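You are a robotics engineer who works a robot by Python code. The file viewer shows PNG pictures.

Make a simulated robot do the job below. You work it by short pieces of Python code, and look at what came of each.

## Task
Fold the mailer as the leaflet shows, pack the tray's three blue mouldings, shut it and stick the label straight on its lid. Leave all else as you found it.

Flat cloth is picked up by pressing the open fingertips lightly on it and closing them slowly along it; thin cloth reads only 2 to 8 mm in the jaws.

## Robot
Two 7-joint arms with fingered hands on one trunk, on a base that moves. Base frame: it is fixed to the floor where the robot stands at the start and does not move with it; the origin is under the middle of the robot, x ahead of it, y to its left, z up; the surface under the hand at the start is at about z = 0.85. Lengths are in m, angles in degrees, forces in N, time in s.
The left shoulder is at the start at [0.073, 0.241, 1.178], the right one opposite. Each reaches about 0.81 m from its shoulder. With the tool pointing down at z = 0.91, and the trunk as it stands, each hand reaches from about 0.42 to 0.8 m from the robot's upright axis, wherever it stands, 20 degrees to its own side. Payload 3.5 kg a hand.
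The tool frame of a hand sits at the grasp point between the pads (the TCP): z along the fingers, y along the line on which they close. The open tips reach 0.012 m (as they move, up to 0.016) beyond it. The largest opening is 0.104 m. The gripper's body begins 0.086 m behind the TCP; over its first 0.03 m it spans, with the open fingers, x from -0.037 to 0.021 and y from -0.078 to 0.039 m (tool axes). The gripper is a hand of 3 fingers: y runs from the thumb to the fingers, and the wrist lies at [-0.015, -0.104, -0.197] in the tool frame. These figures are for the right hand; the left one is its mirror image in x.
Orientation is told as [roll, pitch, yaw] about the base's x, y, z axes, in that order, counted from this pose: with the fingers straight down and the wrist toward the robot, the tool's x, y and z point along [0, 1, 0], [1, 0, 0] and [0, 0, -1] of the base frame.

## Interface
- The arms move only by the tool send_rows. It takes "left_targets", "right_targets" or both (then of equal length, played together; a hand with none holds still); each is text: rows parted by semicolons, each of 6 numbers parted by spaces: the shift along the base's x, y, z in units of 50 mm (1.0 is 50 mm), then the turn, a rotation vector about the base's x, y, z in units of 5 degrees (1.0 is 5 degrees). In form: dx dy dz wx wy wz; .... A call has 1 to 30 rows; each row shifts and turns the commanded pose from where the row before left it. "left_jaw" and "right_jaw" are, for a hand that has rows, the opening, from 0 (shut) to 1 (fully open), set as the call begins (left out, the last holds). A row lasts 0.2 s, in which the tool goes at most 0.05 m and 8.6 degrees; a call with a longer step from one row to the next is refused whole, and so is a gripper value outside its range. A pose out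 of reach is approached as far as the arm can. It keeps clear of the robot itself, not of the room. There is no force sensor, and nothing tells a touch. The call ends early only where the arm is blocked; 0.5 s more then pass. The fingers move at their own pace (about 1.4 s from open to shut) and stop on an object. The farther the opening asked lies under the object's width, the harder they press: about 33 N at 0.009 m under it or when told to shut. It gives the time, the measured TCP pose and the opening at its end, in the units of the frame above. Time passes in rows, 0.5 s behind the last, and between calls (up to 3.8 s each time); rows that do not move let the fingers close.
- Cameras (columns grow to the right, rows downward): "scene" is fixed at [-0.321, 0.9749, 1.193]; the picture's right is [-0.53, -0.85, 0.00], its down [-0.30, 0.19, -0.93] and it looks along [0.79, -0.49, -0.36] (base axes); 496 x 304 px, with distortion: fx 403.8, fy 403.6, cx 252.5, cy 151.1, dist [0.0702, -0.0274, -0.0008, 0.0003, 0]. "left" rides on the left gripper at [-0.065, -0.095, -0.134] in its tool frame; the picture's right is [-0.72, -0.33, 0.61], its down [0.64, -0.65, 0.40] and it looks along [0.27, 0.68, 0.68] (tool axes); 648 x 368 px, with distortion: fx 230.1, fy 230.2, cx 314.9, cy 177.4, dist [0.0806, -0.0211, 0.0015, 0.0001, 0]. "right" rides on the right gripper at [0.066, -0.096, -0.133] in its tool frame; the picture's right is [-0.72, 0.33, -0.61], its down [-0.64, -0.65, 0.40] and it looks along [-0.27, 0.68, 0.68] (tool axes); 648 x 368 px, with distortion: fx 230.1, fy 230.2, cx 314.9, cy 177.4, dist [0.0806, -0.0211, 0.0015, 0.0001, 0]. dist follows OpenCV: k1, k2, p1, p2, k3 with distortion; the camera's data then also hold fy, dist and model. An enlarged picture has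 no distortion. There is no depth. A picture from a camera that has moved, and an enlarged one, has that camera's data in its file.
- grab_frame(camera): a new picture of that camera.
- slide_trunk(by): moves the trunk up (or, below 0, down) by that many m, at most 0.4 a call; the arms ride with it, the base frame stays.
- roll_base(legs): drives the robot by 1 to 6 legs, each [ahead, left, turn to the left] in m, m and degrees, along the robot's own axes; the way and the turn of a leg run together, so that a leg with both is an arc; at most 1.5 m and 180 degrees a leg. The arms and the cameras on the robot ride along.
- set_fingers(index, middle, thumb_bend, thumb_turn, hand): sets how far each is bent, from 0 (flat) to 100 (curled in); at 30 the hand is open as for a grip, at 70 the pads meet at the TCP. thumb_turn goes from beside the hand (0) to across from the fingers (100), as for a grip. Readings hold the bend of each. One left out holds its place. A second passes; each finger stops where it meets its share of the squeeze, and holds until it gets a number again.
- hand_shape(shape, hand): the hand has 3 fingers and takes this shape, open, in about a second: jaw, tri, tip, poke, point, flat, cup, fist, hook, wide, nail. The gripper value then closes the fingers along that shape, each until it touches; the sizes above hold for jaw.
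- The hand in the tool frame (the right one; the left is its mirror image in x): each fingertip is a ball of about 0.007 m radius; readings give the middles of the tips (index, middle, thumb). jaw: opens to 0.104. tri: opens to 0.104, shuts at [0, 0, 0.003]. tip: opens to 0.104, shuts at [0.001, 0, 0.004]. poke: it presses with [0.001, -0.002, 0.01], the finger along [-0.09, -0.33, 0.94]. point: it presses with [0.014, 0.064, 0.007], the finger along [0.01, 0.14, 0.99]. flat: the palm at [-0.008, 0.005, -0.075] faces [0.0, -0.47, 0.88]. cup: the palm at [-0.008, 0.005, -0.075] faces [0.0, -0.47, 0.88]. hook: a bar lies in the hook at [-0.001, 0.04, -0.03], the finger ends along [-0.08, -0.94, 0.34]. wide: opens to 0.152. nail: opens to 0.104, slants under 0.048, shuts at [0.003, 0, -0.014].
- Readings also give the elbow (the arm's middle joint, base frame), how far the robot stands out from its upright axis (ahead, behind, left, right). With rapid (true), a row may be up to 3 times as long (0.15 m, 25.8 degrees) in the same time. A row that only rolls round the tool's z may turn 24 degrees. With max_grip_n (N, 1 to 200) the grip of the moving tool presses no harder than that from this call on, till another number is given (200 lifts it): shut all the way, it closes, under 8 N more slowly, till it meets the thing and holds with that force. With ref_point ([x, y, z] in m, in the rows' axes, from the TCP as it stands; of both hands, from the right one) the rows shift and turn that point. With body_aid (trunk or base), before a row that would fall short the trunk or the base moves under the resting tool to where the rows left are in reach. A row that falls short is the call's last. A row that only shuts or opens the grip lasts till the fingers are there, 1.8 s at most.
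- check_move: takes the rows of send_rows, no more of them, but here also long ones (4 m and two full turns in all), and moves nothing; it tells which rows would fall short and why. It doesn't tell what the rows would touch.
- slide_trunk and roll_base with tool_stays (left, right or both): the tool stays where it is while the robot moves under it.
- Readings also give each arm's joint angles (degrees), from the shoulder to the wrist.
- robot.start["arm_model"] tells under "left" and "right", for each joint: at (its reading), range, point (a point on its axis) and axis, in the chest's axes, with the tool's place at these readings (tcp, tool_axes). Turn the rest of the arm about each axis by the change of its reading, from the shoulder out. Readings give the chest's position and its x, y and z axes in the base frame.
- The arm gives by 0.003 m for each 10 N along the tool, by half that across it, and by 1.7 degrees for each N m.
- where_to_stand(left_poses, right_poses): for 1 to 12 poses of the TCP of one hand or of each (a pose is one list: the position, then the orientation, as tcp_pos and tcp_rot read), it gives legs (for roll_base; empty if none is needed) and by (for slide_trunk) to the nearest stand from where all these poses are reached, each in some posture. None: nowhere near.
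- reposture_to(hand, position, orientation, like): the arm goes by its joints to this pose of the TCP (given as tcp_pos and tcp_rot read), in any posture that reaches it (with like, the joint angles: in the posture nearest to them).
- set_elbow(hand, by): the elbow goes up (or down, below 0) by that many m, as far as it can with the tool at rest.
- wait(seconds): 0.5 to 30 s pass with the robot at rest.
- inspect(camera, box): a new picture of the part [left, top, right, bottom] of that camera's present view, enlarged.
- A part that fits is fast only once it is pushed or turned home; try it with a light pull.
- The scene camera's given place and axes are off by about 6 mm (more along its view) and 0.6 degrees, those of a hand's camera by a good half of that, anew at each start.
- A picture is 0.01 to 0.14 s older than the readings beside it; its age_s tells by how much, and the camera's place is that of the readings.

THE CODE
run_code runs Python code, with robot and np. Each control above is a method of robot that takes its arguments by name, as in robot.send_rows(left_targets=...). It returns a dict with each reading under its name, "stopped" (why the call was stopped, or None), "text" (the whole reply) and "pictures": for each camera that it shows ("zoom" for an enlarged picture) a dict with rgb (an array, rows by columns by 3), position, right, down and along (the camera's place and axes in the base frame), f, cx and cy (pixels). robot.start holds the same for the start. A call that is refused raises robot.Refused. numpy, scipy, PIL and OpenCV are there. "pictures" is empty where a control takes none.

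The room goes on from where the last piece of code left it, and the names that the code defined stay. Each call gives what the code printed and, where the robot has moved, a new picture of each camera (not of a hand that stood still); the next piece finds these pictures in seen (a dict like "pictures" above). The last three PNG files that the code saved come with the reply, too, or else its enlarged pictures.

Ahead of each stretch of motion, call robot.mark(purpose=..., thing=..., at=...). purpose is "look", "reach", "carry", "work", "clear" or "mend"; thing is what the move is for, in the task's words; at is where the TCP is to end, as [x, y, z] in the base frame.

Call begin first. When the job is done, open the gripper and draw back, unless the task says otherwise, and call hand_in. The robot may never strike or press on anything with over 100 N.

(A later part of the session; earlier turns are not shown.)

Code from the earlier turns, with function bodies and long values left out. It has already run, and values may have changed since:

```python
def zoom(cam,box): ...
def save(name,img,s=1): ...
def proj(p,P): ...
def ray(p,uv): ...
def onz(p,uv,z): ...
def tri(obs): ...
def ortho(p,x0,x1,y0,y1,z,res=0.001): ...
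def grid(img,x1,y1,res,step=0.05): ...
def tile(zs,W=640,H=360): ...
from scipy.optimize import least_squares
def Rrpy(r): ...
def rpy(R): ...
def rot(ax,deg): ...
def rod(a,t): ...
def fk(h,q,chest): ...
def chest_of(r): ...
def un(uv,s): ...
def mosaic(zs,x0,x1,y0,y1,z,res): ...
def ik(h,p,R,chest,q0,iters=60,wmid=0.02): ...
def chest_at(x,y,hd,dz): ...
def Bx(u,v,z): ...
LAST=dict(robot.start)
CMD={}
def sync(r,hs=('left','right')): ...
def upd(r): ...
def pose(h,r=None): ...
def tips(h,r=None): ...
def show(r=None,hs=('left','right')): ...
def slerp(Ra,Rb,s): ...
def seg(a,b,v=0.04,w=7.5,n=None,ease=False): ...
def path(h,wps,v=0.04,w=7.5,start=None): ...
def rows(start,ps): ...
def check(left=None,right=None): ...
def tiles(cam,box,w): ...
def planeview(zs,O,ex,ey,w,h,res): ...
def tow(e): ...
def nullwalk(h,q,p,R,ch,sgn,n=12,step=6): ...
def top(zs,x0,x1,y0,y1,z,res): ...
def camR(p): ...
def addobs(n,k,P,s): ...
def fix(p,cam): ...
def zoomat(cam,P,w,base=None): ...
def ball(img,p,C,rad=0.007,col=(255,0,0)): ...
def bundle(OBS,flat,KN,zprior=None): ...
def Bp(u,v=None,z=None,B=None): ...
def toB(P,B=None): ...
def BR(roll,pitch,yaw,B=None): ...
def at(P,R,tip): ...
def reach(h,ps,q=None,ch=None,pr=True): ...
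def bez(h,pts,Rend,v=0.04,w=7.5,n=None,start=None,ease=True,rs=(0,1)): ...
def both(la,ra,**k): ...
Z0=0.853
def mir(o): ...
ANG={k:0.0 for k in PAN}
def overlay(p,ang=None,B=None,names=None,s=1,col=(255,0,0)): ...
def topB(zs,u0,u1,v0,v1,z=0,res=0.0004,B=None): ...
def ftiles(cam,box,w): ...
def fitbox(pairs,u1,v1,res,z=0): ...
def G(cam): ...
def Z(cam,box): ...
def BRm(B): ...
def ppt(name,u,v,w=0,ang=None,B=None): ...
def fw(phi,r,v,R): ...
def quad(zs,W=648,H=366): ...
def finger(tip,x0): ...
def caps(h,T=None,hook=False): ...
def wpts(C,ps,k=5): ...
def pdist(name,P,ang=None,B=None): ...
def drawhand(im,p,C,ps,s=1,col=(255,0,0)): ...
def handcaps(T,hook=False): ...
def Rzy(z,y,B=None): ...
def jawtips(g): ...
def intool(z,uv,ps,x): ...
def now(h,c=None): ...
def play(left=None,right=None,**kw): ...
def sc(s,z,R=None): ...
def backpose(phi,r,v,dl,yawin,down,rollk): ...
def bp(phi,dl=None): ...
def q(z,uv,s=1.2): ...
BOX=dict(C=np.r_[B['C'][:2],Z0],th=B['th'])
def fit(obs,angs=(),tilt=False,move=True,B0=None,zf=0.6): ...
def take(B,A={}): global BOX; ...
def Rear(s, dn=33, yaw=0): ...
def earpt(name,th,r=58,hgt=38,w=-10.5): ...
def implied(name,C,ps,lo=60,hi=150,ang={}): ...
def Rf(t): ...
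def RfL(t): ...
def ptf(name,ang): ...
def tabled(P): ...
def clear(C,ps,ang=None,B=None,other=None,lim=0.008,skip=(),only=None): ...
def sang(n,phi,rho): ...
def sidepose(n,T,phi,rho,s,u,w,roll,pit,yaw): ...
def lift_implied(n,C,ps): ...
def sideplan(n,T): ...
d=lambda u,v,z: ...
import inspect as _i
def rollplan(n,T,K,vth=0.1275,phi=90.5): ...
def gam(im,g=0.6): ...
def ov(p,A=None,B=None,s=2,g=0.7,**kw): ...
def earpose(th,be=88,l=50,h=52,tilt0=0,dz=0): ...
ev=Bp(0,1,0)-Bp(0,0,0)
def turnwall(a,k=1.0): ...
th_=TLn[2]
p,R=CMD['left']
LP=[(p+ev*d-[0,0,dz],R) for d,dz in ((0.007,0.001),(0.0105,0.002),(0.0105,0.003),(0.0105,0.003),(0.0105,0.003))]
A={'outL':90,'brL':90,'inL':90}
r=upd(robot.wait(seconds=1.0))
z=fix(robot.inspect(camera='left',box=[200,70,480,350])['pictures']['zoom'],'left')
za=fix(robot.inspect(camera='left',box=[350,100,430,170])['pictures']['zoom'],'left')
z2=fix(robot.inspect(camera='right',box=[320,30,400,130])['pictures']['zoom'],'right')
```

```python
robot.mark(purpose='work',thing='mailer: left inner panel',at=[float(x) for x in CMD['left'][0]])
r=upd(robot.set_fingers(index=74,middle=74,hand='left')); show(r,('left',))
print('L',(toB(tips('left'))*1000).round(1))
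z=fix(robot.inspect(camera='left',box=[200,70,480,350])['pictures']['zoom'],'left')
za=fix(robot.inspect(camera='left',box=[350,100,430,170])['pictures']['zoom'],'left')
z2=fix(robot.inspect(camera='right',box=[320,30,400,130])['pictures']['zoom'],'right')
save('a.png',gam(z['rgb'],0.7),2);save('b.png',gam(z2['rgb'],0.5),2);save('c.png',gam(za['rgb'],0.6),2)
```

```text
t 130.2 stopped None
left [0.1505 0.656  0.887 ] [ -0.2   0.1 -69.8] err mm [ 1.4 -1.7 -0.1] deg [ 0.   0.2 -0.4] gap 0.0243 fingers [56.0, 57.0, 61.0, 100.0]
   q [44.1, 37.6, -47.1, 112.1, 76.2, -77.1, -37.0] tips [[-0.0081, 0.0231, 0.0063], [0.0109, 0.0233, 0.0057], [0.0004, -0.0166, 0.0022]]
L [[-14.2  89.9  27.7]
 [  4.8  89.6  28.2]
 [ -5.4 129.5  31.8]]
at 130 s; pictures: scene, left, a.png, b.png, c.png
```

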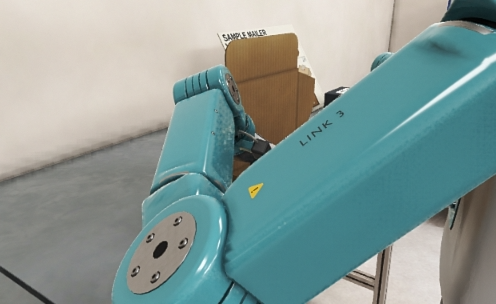

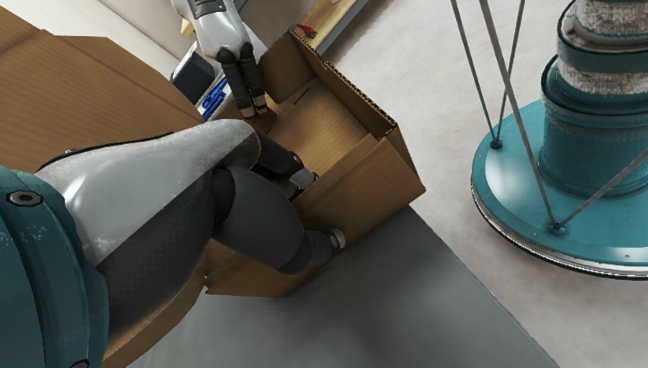

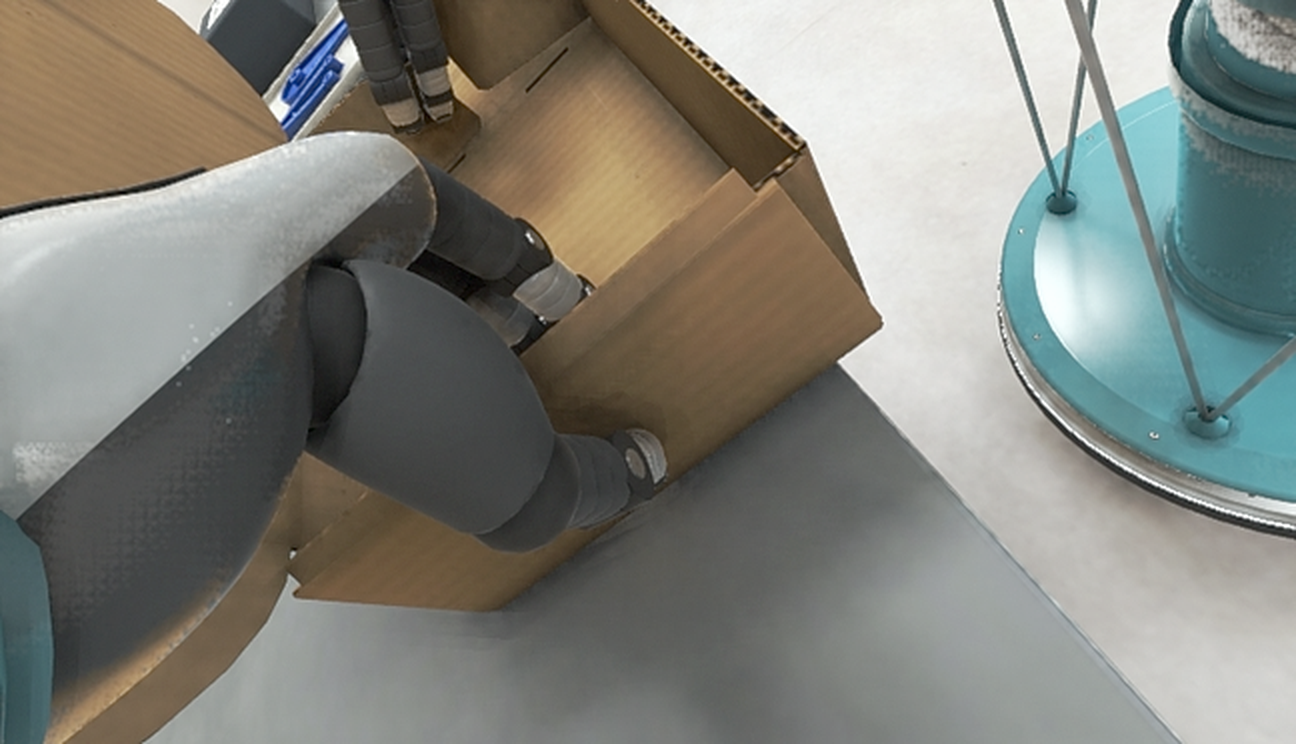

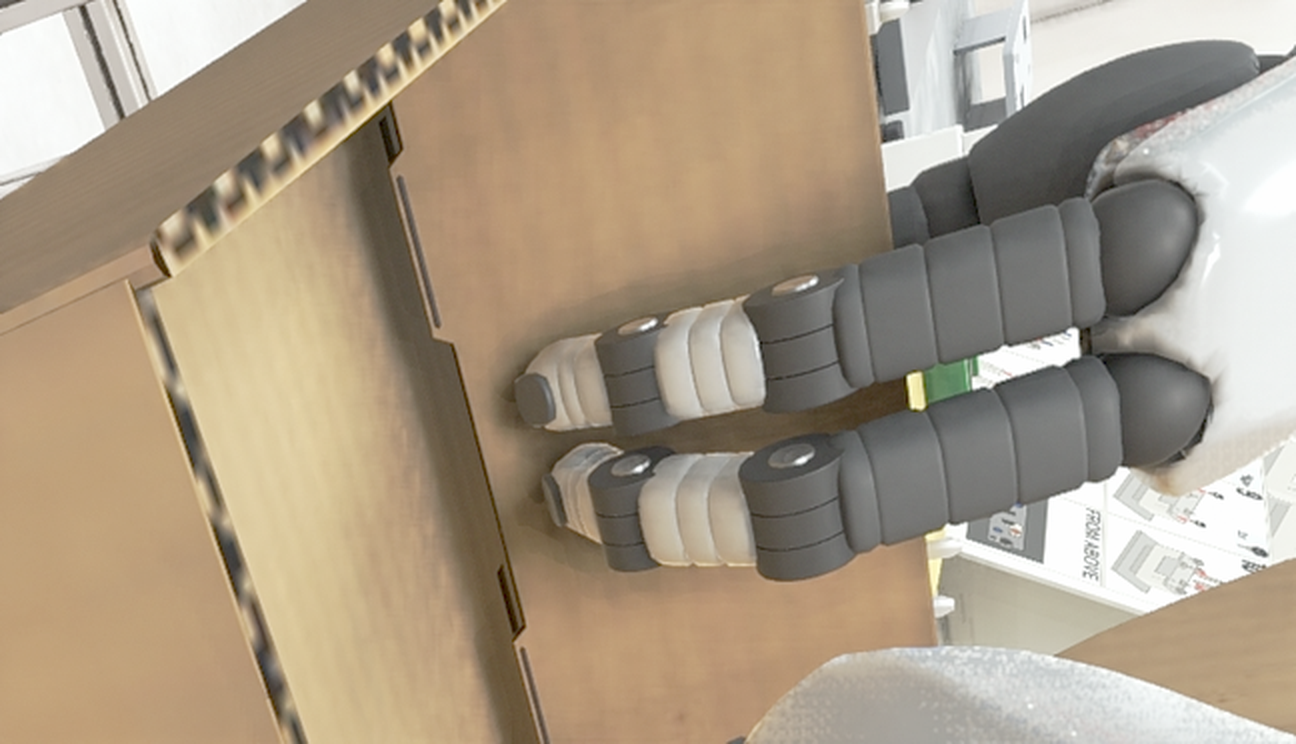

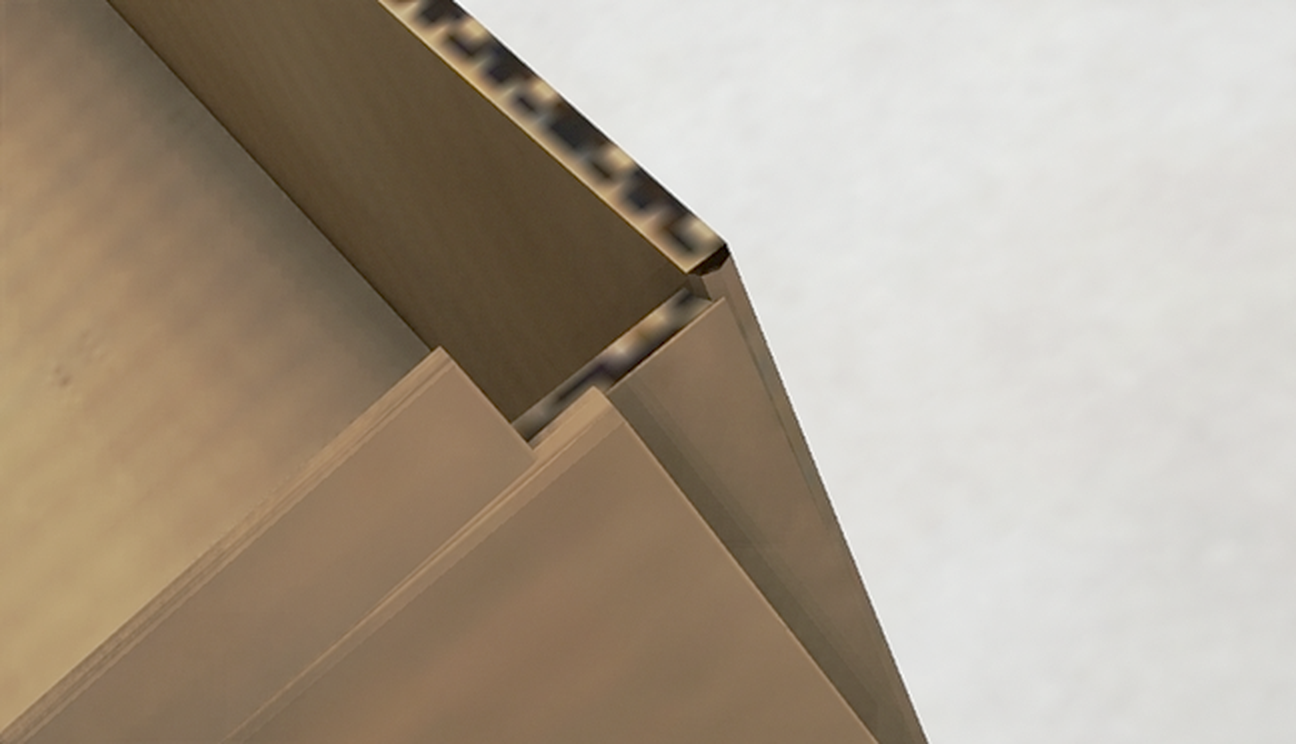

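```python
obs=[(z,un((882,322),2),'outL',(-78,118.5,-3)),(z,un((492,611),2),'outL',(78,118.5,-3)),(za,un((625,420),2),'outL',(-78,192,-3)),(z,un((297,598),2),'outL',(78,192,-3)),
(za,un((440,347),2),'brL',(-74,198.5,-3)),(za,un((727,246),2),'front',(-148.5,115.5,-3)),(za,un((688,272),2),'front',(-148.5,115.5,0)),
(z,un((529,90),2),'base',(-24.7,-112,0)),(z,un((567,48),2),'base',(-56.3,-112,0)),
(z2,un((384,117),2),'base',(-56.3,110,0),(-24.7,110,0)),(z2,un((499,569),2),'base',(24.7,110,0)),(z2,un((455,344),2),'inL',(-25.5,269,-3)),(z2,un((523,628),2),'inL',(25.5,269,-3)),(z2,un((153,243),2),'front',(-148.5,-115.5,-3)),
(z2,un((884,150),2),'inL',(-74,198.5,-3),(74,198.5,-3))]
B,A=fit(obs,angs=('outL','brL','inL','front'),tilt=True)
save('a.png',ov(za,A,B),1);save('b.png',ov(z2,A,B),1)
Bq=dict(C=np.r_[B['C'][:2],Z0],th=B['th'])
print('L',(toB(tips('left'),Bq)*1000).round(1))
for nm,pt in (('feL',(-144,162,-3)),('feL',(-144,162,0)),('brL',(0,192,0)),('brL',(0,198.5,0)),('inL',(0,198.5,0)),('inL',(0,210,0)),('inL',(0,269,0))): print(nm,pt,(toB(ppt(nm,*pt,{**A,'feL':90},Bq),Bq)*1000).round(1))
```

```text
res [1.4 1.6 0.5 0.3 0.4 0.7 0.1 1.1 1.4 0.6 3.6 0.7 0.6 1.6 0.8]
C [0.1976 0.5558 0.8518] th 19.8 pi 0.5 ro 0.3 {'outL': 89.1, 'brL': 56.9, 'inL': 107.3, 'front': 81.8}
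L [[-18.4  87.1  27.7]
 [  0.6  87.   28.2]
 [-10.1 126.8  31.8]]
feL (-144, 162, -3) [-40.2 117.   72. ]
feL (-144, 162, 0) [-40.2 114.   72. ]
brL (0, 192, 0) [  0.  118.8  70.7]
brL (0, 198.5, 0) [  0.  113.5  74.4]
inL (0, 198.5, 0) [  0.  115.7  75.2]
inL (0, 210, 0) [  0.  112.4  64.2]
inL (0, 269, 0) [ 0.  95.4  7.7]
at 130 s; pictures: a.png, b.png
```

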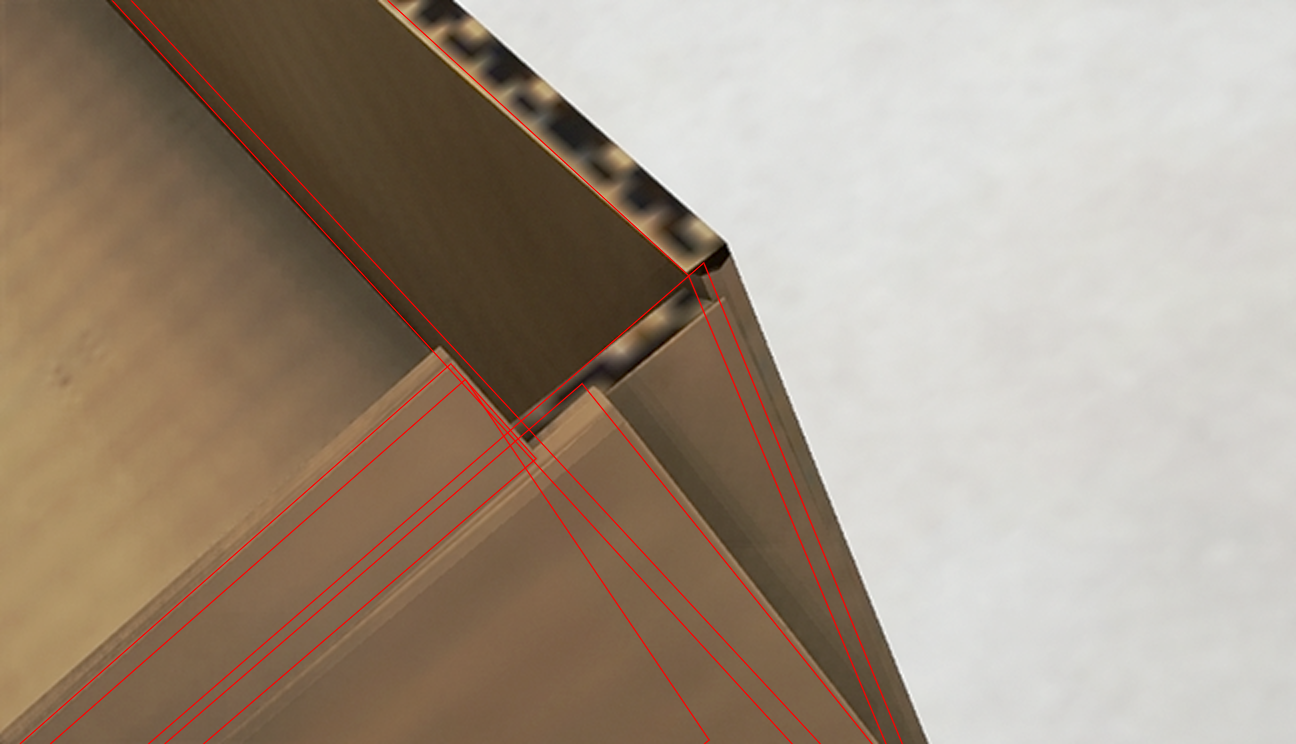

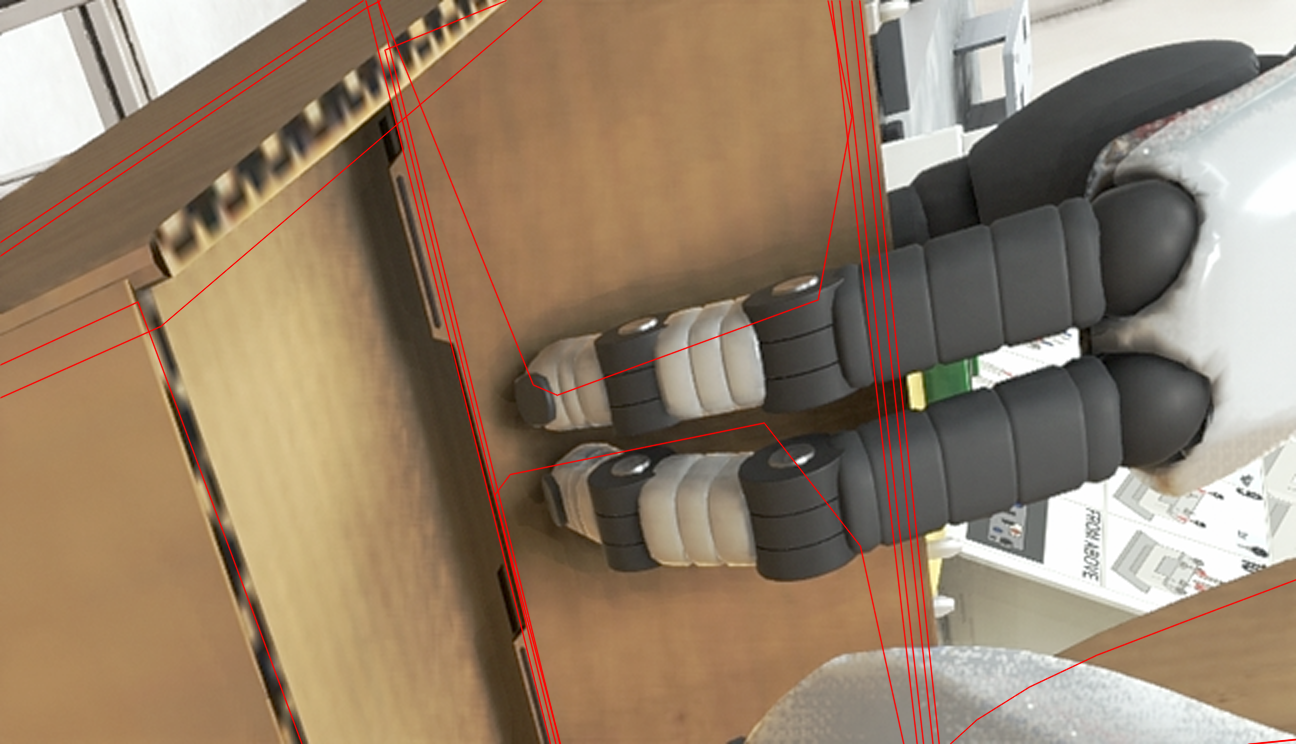

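```python
take(B,A)
robot.mark(purpose='mend',thing='mailer: front and back walls',at=[float(x) for x in CMD['right'][0]])
r=upd(robot.set_fingers(index=2,middle=2,thumb_bend=0,hand='right')); show(r)
l=G('left');rr=G('right');save('a.png',ov(l,{'back':80},s=1.5),1);save('b.png',ov(rr,{'back':80},s=1.5),1)
```

```text
t 131.5 stopped None
left [0.1505 0.6563 0.8869] [ -0.2   0.  -69.7] err mm [ 1.4 -1.4 -0.2] deg [-0.1  0.2 -0.3] gap 0.0243 fingers [56.0, 57.0, 61.0, 100.0]
   q [44.1, 37.6, -47.1, 112.1, 76.2, -77.1, -37.0] tips [[-0.0081, 0.0231, 0.0063], [0.0109, 0.0233, 0.0057], [0.0004, -0.0166, 0.0022]]
right [0.2503 0.454  0.8867] [-30.4   0.3 110.9] err mm [0.1 1.2 2.7] deg [-0.1 -0.5  0.3] gap 0.1234 fingers [26.0, 22.0, 12.0, 100.0]
   q [24.4, 44.6, -37.9, 129.9, 48.3, -61.3, -44.5] tips [[0.0079, 0.064, -0.0004], [-0.011, 0.0727, 0.0043], [-0.0144, -0.0724, -0.0062]]
at 132 s; pictures: scene, right, a.png, b.png
```

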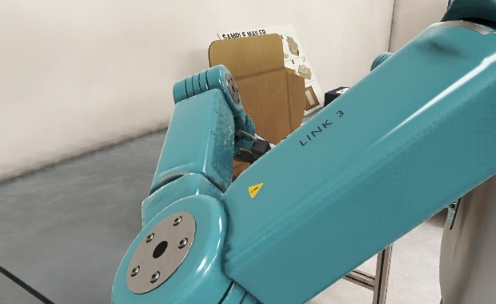

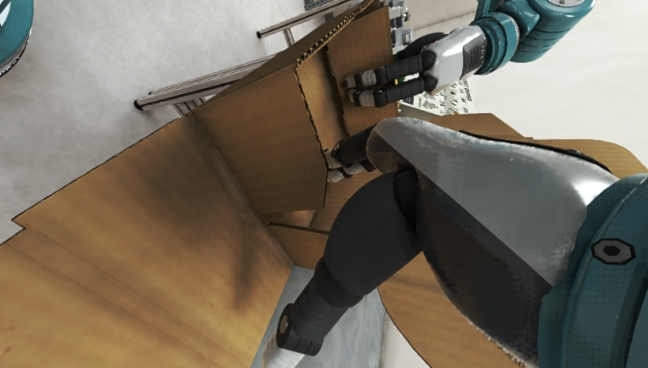

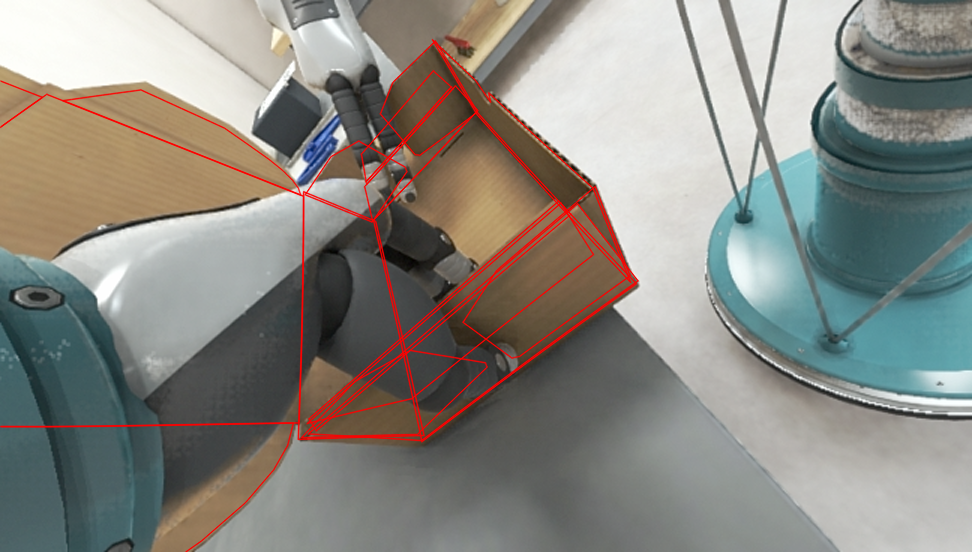

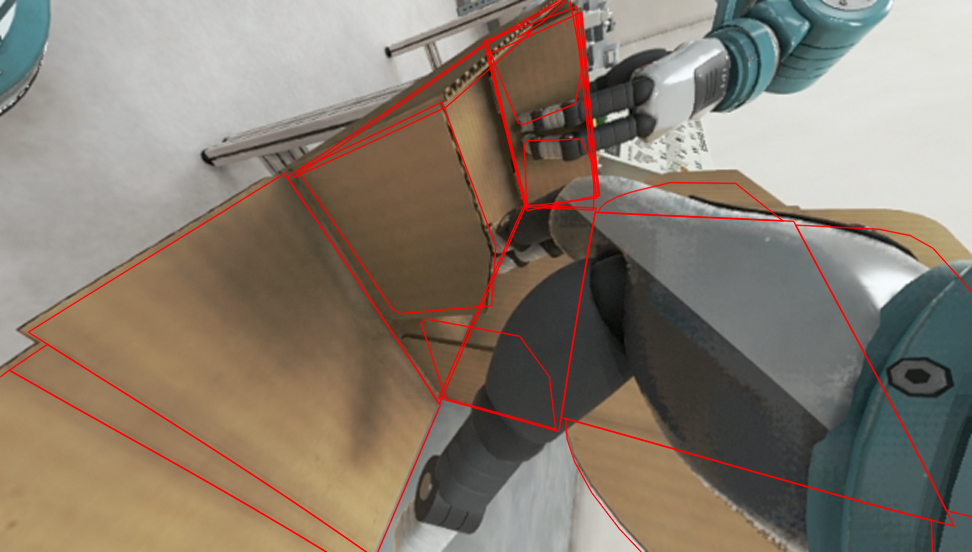

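```python
r=robot.check_move(right_targets='0 0 0 0 0 0'); print(r['text'])
k=[k for k in r if 'fingertips' in k][0]; p,R=CMD['right']; TW=(np.array(r[k])-p)@R; print(TW.round(4))
rr=G('right'); save('b.png',ov(rr,{'back':80},s=1.5),1)
r['pictures'].keys()
```

```text
every row is in reach
right fingertips at the last pose, as now bent (base frame): [[0.222, 0.511, 0.882], [0.237, 0.525, 0.887], [0.285, 0.389, 0.899]]
[[ 0.0062  0.0644 -0.0012]
 [-0.0128  0.0722  0.0039]
 [-0.0162 -0.0719 -0.0079]]
at 132 s; pictures: scene, b.png
```

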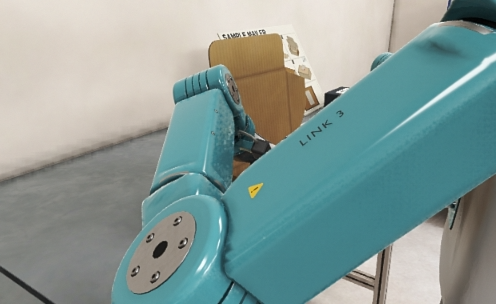

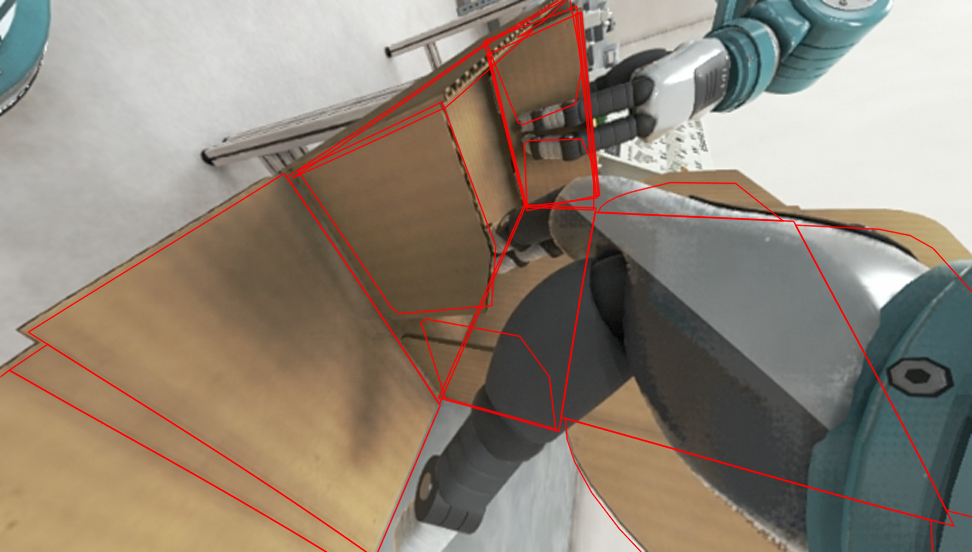

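```python
ANG['back']=80
def RB(M): return BRm(BOX)@M
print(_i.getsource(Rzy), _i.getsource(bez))
TWf=np.array([[0.012,0.100,-0.022],[-0.014,0.102,-0.020],[-0.022,-0.095,-0.025]])
def Rside(s,dn): return BRm(BOX)@Rzy([0,-s*np.cos(np.radians(dn)),-np.sin(np.radians(dn))],[1,0,0])
print(rpy(Rside(-1,30)),rpy(Rear(-1,30)))
so=(Bp(0,-0.155,0.062),Rside(-1,30))
RP=bez('right',[Bp(-0.01,-0.112,0.12),Bp(-0.03,-0.16,0.19),Bp(-0.03,-0.24,0.12),so[0]],so[1],n=16,rs=(0.15,0.85))
CW=caps('right',TWf);CW2=caps('right',TW);CLn=caps('left')
for p in RP: print((toB(p[0])*1000).round(0),clear(CW,p,other=(CLn,pose('left')),lim=0.01),clear(CW2,p,lim=0.008))
print(check(right=RP)['text'])
```

```text
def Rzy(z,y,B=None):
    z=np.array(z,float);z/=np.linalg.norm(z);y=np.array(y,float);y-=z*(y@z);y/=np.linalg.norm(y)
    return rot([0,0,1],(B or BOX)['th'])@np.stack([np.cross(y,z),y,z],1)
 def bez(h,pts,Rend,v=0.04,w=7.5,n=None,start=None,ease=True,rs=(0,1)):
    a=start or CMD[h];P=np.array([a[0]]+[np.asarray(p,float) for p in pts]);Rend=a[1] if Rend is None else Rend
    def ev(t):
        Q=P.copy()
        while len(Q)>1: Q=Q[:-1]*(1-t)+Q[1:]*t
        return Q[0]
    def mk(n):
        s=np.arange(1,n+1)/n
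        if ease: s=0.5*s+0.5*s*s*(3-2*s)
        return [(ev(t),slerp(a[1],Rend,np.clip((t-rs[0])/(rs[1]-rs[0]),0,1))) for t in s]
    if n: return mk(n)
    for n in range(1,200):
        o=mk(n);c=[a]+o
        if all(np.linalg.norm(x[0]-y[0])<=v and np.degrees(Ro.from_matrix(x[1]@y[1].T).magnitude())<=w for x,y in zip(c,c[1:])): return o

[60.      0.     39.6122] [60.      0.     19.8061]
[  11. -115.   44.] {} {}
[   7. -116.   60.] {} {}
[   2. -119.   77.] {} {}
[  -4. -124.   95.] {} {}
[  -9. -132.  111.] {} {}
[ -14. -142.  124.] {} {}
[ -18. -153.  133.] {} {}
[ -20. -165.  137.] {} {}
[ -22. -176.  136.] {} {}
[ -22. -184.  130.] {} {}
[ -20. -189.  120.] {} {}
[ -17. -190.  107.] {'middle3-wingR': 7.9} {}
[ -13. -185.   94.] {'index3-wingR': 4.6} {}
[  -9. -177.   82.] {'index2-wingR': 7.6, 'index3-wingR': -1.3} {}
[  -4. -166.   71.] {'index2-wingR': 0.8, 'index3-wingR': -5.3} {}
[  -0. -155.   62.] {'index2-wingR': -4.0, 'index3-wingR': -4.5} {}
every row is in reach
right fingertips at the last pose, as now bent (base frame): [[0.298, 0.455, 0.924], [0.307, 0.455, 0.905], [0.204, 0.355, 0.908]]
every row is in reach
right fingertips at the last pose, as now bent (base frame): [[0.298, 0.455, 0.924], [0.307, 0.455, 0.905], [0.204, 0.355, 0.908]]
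at 132 s; pictures: scene
```

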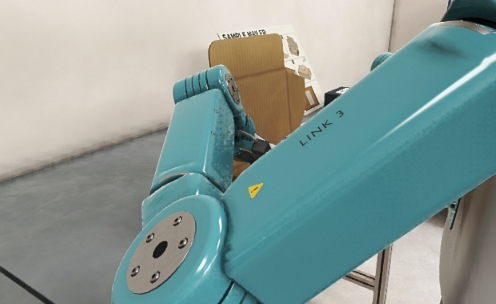

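```python
so=(Bp(-0.002,-0.135,0.038),Rear(-1,25))
RP=bez('right',[Bp(-0.01,-0.112,0.13),Bp(-0.03,-0.16,0.19),Bp(-0.02,-0.23,0.07),so[0]],so[1],n=16,rs=(0.15,0.85))
for p in RP: print((toB(p[0])*1000).round(0),clear(CW,p,other=(CLn,pose('left')),lim=0.012),clear(CW2,p,lim=0.01))
print((toB(so[0]+TWf@so[1].T)*1000).round(0))
fin=(Bp(-0.002,-0.100,0.025),Rear(-1,25));print((toB(fin[0]+TWf@fin[1].T)*1000).round(0),clear(CW,fin,lim=0.012))
c=robot.check_move(right_targets=rows(CMD['right'],RP+[fin]));print(c['text'])
```

```text
[  11. -115.   45.] {} {}
[   7. -116.   62.] {} {}
[   2. -119.   80.] {} {}
[  -3. -124.   98.] {} {}
[  -8. -131.  112.] {} {}
[ -13. -140.  122.] {} {}
[ -16. -151.  127.] {} {}
[ -18. -161.  126.] {} {}
[ -19. -170.  118.] {} {}
[ -18. -177.  107.] {} {}
[ -17. -179.   93.] {} {}
[ -14. -177.   77.] {} {}
[ -11. -171.   63.] {} {}
[  -8. -160.   52.] {} {}
[  -5. -148.   43.] {} {}
[  -2. -135.   38.] {} {}
[[  98. -150.   58.]
 [ 100. -159.   34.]
 [ -97. -167.   29.]]
[[  98. -115.   45.]
 [ 100. -124.   21.]
 [ -97. -132.   16.]] {'index2-back': 0.9, 'index3-back': 0.6, 'middle2-back': 8.6, 'middle3-back': 9.7, 'index2-beR': -0.2, 'index3-beR': 0.7, 'middle2-beR': 7.7, 'middle3-beR': 9.3}
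every row is in reach
right fingertips at the last pose, as now bent (base frame): [[0.29, 0.487, 0.888], [0.298, 0.486, 0.868], [0.167, 0.426, 0.87]]
at 132 s; pictures: scene
```

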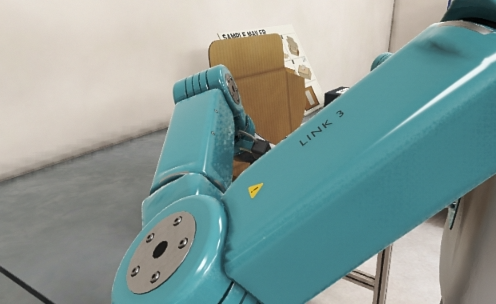

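```python
so=(Bp(-0.002,-0.130,0.044),Rear(-1,17))
RP=bez('right',[Bp(-0.01,-0.112,0.13),Bp(-0.03,-0.16,0.19),Bp(-0.02,-0.225,0.07),so[0]],so[1],n=16,rs=(0.15,0.85))
bad=[clear(CW,p,lim=0.007) for p in RP];print(bad)
c=robot.check_move(right_targets=rows(CMD['right'],RP));print(c['text'])
if not any(bad) and c['text'].startswith('every'):
    robot.mark(purpose='mend',thing='mailer: front and back walls',at=[float(x) for x in so[0]])
    r=play(right=RP);show(r,('left',))
    print('R',(toB(tips('right'))*1000).round(1))
    l=G('left');rr=G('right');save('a.png',ov(l,s=1.5),1);save('b.png',ov(rr,s=1.5),1)
```

```text
[{}, {}, {}, {}, {}, {}, {}, {}, {}, {}, {}, {}, {}, {}, {}, {}]
every row is in reach
right fingertips at the last pose, as now bent (base frame): [[0.301, 0.457, 0.907], [0.308, 0.459, 0.888], [0.177, 0.399, 0.888]]
t 137.1 stopped None
right [0.2402 0.4325 0.8993] [72.8  0.  20.1] err mm [ 0.4 -0.4  2.3] deg [-0.2 -0.1  0.3] gap 0.1555 fingers [2.0, 2.0, 6.0, 100.0]
   q [-10.3, 31.3, -4.1, 115.5, 91.4, -37.8, 13.0] tips [[0.0114, 0.0942, -0.0221], [-0.0115, 0.1044, -0.0167], [-0.0145, -0.0736, -0.0067]]
t 137.1 stopped None
left [0.1506 0.6569 0.8869] [ -0.2   0.3 -69.6] err mm [ 1.5 -0.8 -0.2] deg [ 0.2  0.3 -0.2] gap 0.0241 fingers [56.0, 57.0, 61.0, 100.0]
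   q [44.1, 37.6, -47.1, 112.0, 76.1, -77.1, -37.0] tips [[-0.0081, 0.0231, 0.0063], [0.0113, 0.0223, 0.0064], [0.0004, -0.0166, 0.0022]]
R [[  92.5 -147.7   63.7]
 [ 102.8 -149.3   40.3]
 [ -75.3 -141.5   34.4]]
at 137 s; pictures: scene, right, a.png, b.png
```

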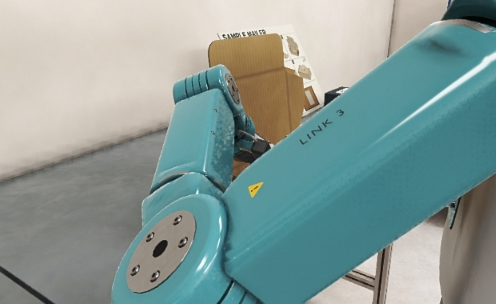

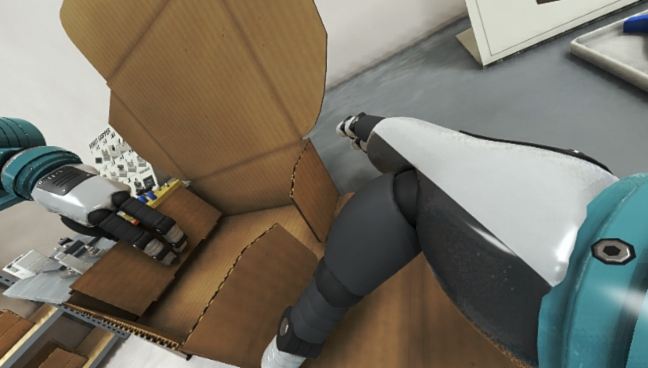

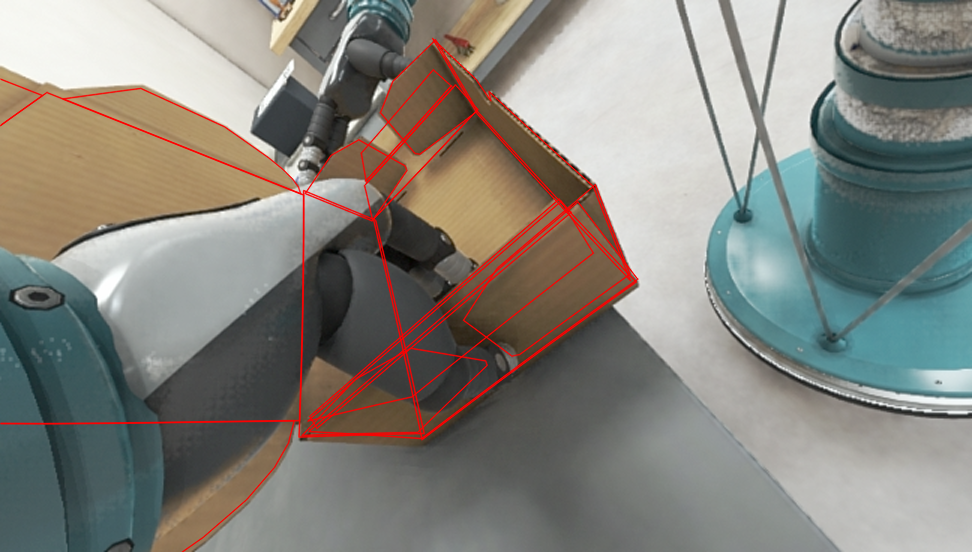

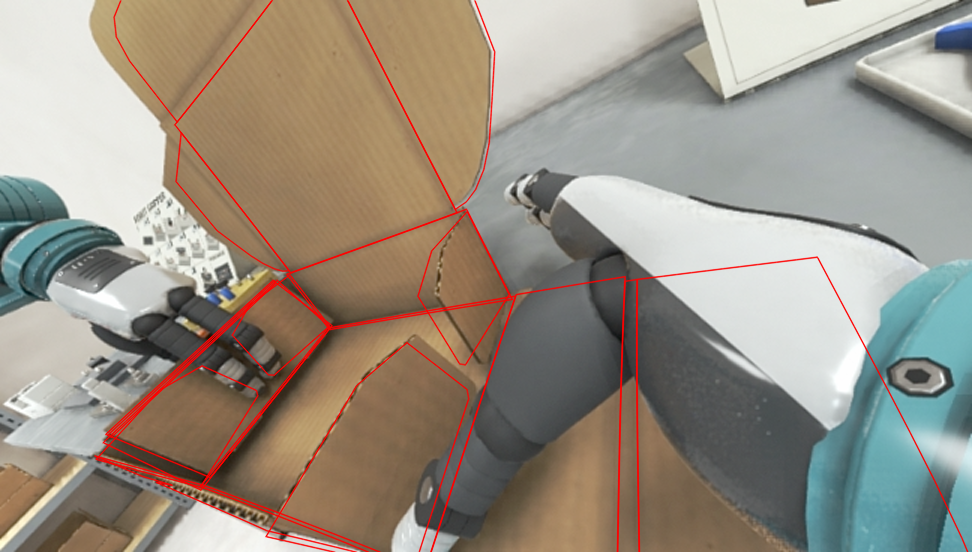

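```python
robot.mark(purpose='mend',thing='mailer: front and back walls',at=[float(x) for x in CMD['right'][0]])
r=upd(robot.set_fingers(index=27,middle=27,thumb_bend=20,hand='right')); show(r,('right',))
print('R',(toB(tips('right'))*1000).round(1))
z2=fix(robot.inspect(camera='right',box=[170,110,400,368])['pictures']['zoom'],'right')
z=fix(robot.inspect(camera='left',box=[200,10,330,160])['pictures']['zoom'],'left')
save('a.png',gam(z2['rgb'],0.7),2);save('b.png',gam(z['rgb'],0.7),2)
```

```text
t 138.3 stopped None
right [0.2404 0.4326 0.8996] [72.7  0.  20.1] err mm [ 0.6 -0.3  2.6] deg [-0.3 -0.1  0.3] gap 0.1153 fingers [27.0, 26.0, 13.0, 100.0]
   q [-10.3, 31.4, -4.1, 115.6, 91.2, -37.8, 13.2] tips [[0.0069, 0.0633, 0.0012], [-0.0114, 0.0659, 0.0036], [-0.0127, -0.0649, -0.003]]
R [[  61.8 -126.9   52.8]
 [  64.4 -130.1   34.6]
 [ -66.4 -137.4   35.4]]
at 138 s; pictures: scene, right, a.png, b.png
```

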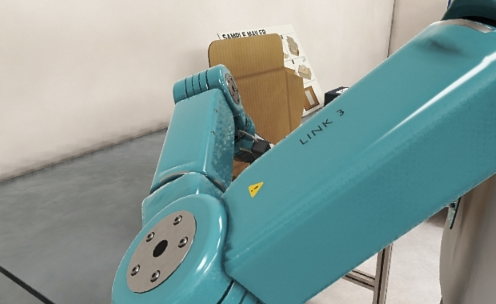

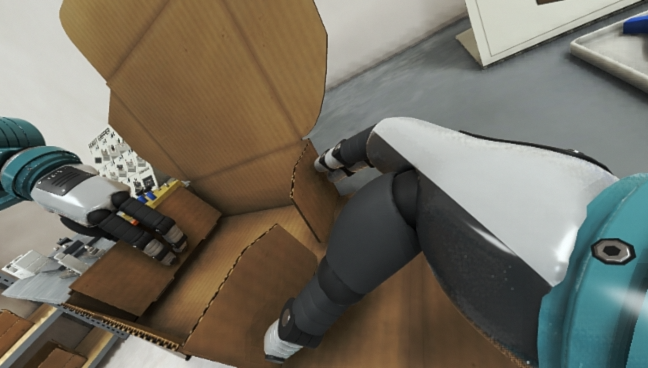

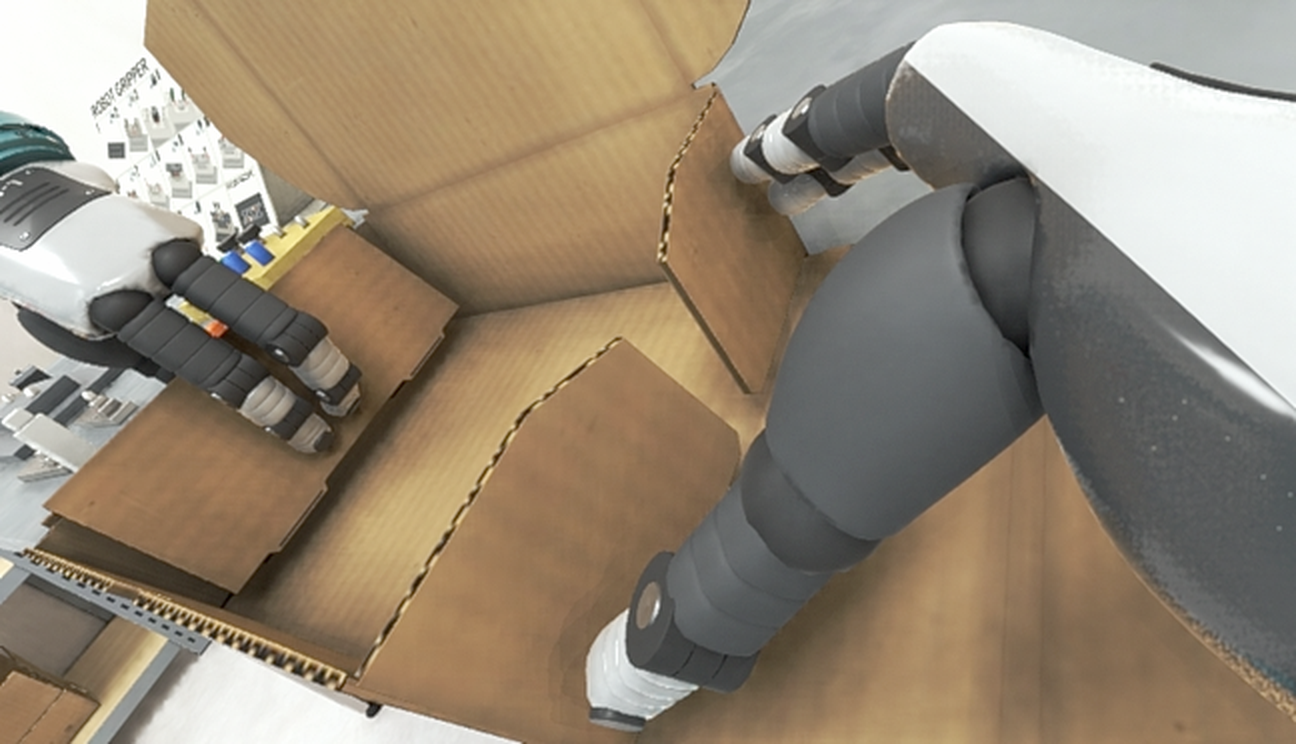

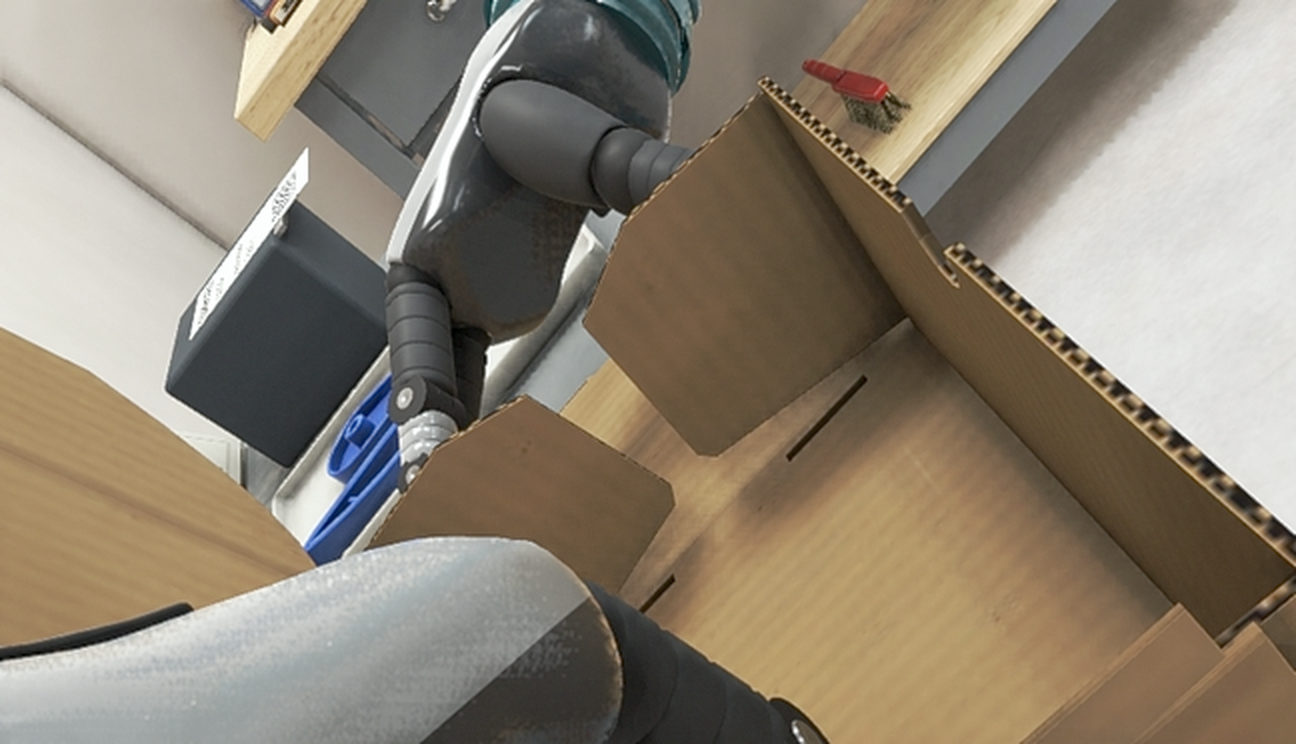

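```python
obs=[(z2,un((666,262),2),'beR',(131.5,-187.3,-3)),(z2,un((754,392),2),'beR',(84,-187.3,-3)),(z2,un((716,84),2),'back',(149.5,-115.5,-3)),(z2,un((624,340),2),'feR',(-131.3,-187.3,-3)),(z2,un((807,257),2),'outR',(78,-118.5,0)),
(z2,un((343,688),2),'front',(-148.5,-115.5,-3)),(z2,un((223,605),2),'base',(-75,114,0)),(z2,un((237,593),2),'inL',(-70.7,269,-3)),(z2,un((459,305),2),'inL',(70.7,269,-3)),
(z,un((524,396),2),'beR',(131.5,-187.3,0)),(z,un((671,484),2),'beR',(84,-187.3,0)),(z,un((584,321),2),'feR',(-131.3,-187.3,0)),(z,un((764,78),2),'front',(-148.5,-115.5,-3)),(z,un((789,460),2),'base',(-24.7,-112,0)),(z,un((865,377),2),'base',(-56.3,-112,0)),(z,un((674,578),2),'base',(24.7,-112,0)),(z,un((1178,604),2),'brL',(-74,198.5,-3))]
B,A=fit(obs,angs=('front','back','beR','feR','inL'))
take(B,A)
TW=np.array(LAST['right_fingertips']);CW=caps('right',TW)
def earpress(th,dz=0,l=58,du=0,vm=-0.110,zt=0.050,dn=4):
    h=68-(l-46.5)*13/25.3;t=np.radians(th)
    c=toB(ppt('beR',76.5+h,-(115.5+l),-1.5,{'back':th}));sl=np.radians(th-90+27.2)
    m=np.array([c[0]-0.0075*np.sin(sl)+du,vm,c[2]+0.0075*np.cos(sl)+dz])
    def mk(x): return at(Bp(*m),rot([0,0,1],x[1])@rot(Bp(0,1,0)-Bp(0,0,0),x[0])@Rear(-1,dn),TW[1])
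    def f(x):
        p,R=mk(x);q=toB(p+R@TW[2]);return [(q[2]-zt)*1000,(q[1]-(vm+0.001))*1000]
    return mk(least_squares(f,[0,0]).x)
for th in (A['back'],86,92):
    p=earpress(th);print(th,(toB(p[0]+TW@p[1].T)*1000).round(1).tolist(),rpy(p[1]).round(0),clear(CW,p,{'back':th},lim=0.012))
```

```text
res [0.3 0.6 1.6 1.  2.  0.6 1.2 0.4 0.6 0.5 1.1 0.7 0.4 1.1 0.3 0.9 2.2]
C [0.198  0.5595 0.8532] th 20.1 pi 0.0 ro 0.0 {'front': 82.9, 'back': 83.1, 'beR': 81.7, 'feR': 81.1, 'inL': 98.6}
83.0828774026577 [[18.5, -110.8, 91.8], [24.4, -110.0, 74.1], [-104.3, -109.0, 50.0]] [ 86. -10.  17.] {'thumb2-front': 9.8, 'thumb3-front': 9.8, 'thumb2-feR': 9.7, 'thumb3-feR': 10.8, 'middle2-beR': -0.5, 'middle3-beR': 1.0}
86 [[15.1, -110.8, 89.1], [20.6, -110.0, 71.3], [-108.6, -109.0, 50.0]] [86. -9. 17.] {'middle2-beR': -0.4, 'middle3-beR': 1.1}
92 [[8.7, -110.8, 83.1], [13.3, -110.0, 65.1], [-116.8, -109.0, 50.0]] [86. -6. 17.] {'middle2-beR': -0.2, 'middle3-beR': 1.2}
at 138 s; pictures: none, as the robot has not moved
```

```python
g0=earpress(83,dz=0.002);m0=toB(g0[0]+g0[1]@TW[1]);off=g0[0]-Bp(*m0)
RP=bez('right',[Bp(0.045,-0.160,0.050)+off,Bp(0.024,-0.165,0.112)+off,Bp(0.024,-0.105,0.112)+off,g0[0]],g0[1],n=9,rs=(0,0.6))
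PR=[earpress(86,dz=-0.002),earpress(89,dz=-0.003),earpress(92,dz=-0.005)]
bad=[clear(CW,p,lim=0.004) for p in RP];print(bad)
c=robot.check_move(right_targets=rows(CMD['right'],RP+PR));print(c['text'])
if not any(bad[1:-1]) and c['text'].startswith('every'):
    robot.mark(purpose='mend',thing='mailer: front and back walls',at=[float(x) for x in PR[-1][0]])
    r=play(right=RP+PR);print('R',(toB(tips('right'))*1000).round(1))
    z2=fix(robot.inspect(camera='right',box=[170,110,400,368])['pictures']['zoom'],'right')
    z=fix(robot.inspect(camera='left',box=[200,10,330,160])['pictures']['zoom'],'left')
    save('a.png',ov(z2,{'back':91}),1);save('b.png',ov(z,{'back':91}),1)
```

```text
[{}, {}, {}, {}, {}, {}, {}, {}, {'middle2-beR': 1.4, 'middle3-beR': 2.9}]
every row is in reach
right fingertips at the last pose, as now bent (base frame): [[0.245, 0.459, 0.934], [0.249, 0.461, 0.916], [0.126, 0.417, 0.905]]
t 141.2 stopped None
right [0.1861 0.4389 0.9216] [85.5 -4.7 16.8] err mm [ 0.7 -0.   1.6] deg [-0.3 -0.8  0. ] gap 0.1152 fingers [27.0, 27.0, 19.0, 100.0]
   q [-21.6, 18.9, 0.5, 119.1, 106.5, -39.6, -6.8] tips [[0.0069, 0.0633, 0.0012], [-0.0106, 0.0627, 0.0044], [-0.0129, -0.0663, -0.0035]]
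R [[   9.9 -111.    80.5]
 [  10.9 -109.2   62.9]
 [-117.8 -109.9   50.6]]
at 141 s; pictures: scene, right, a.png, b.png
```

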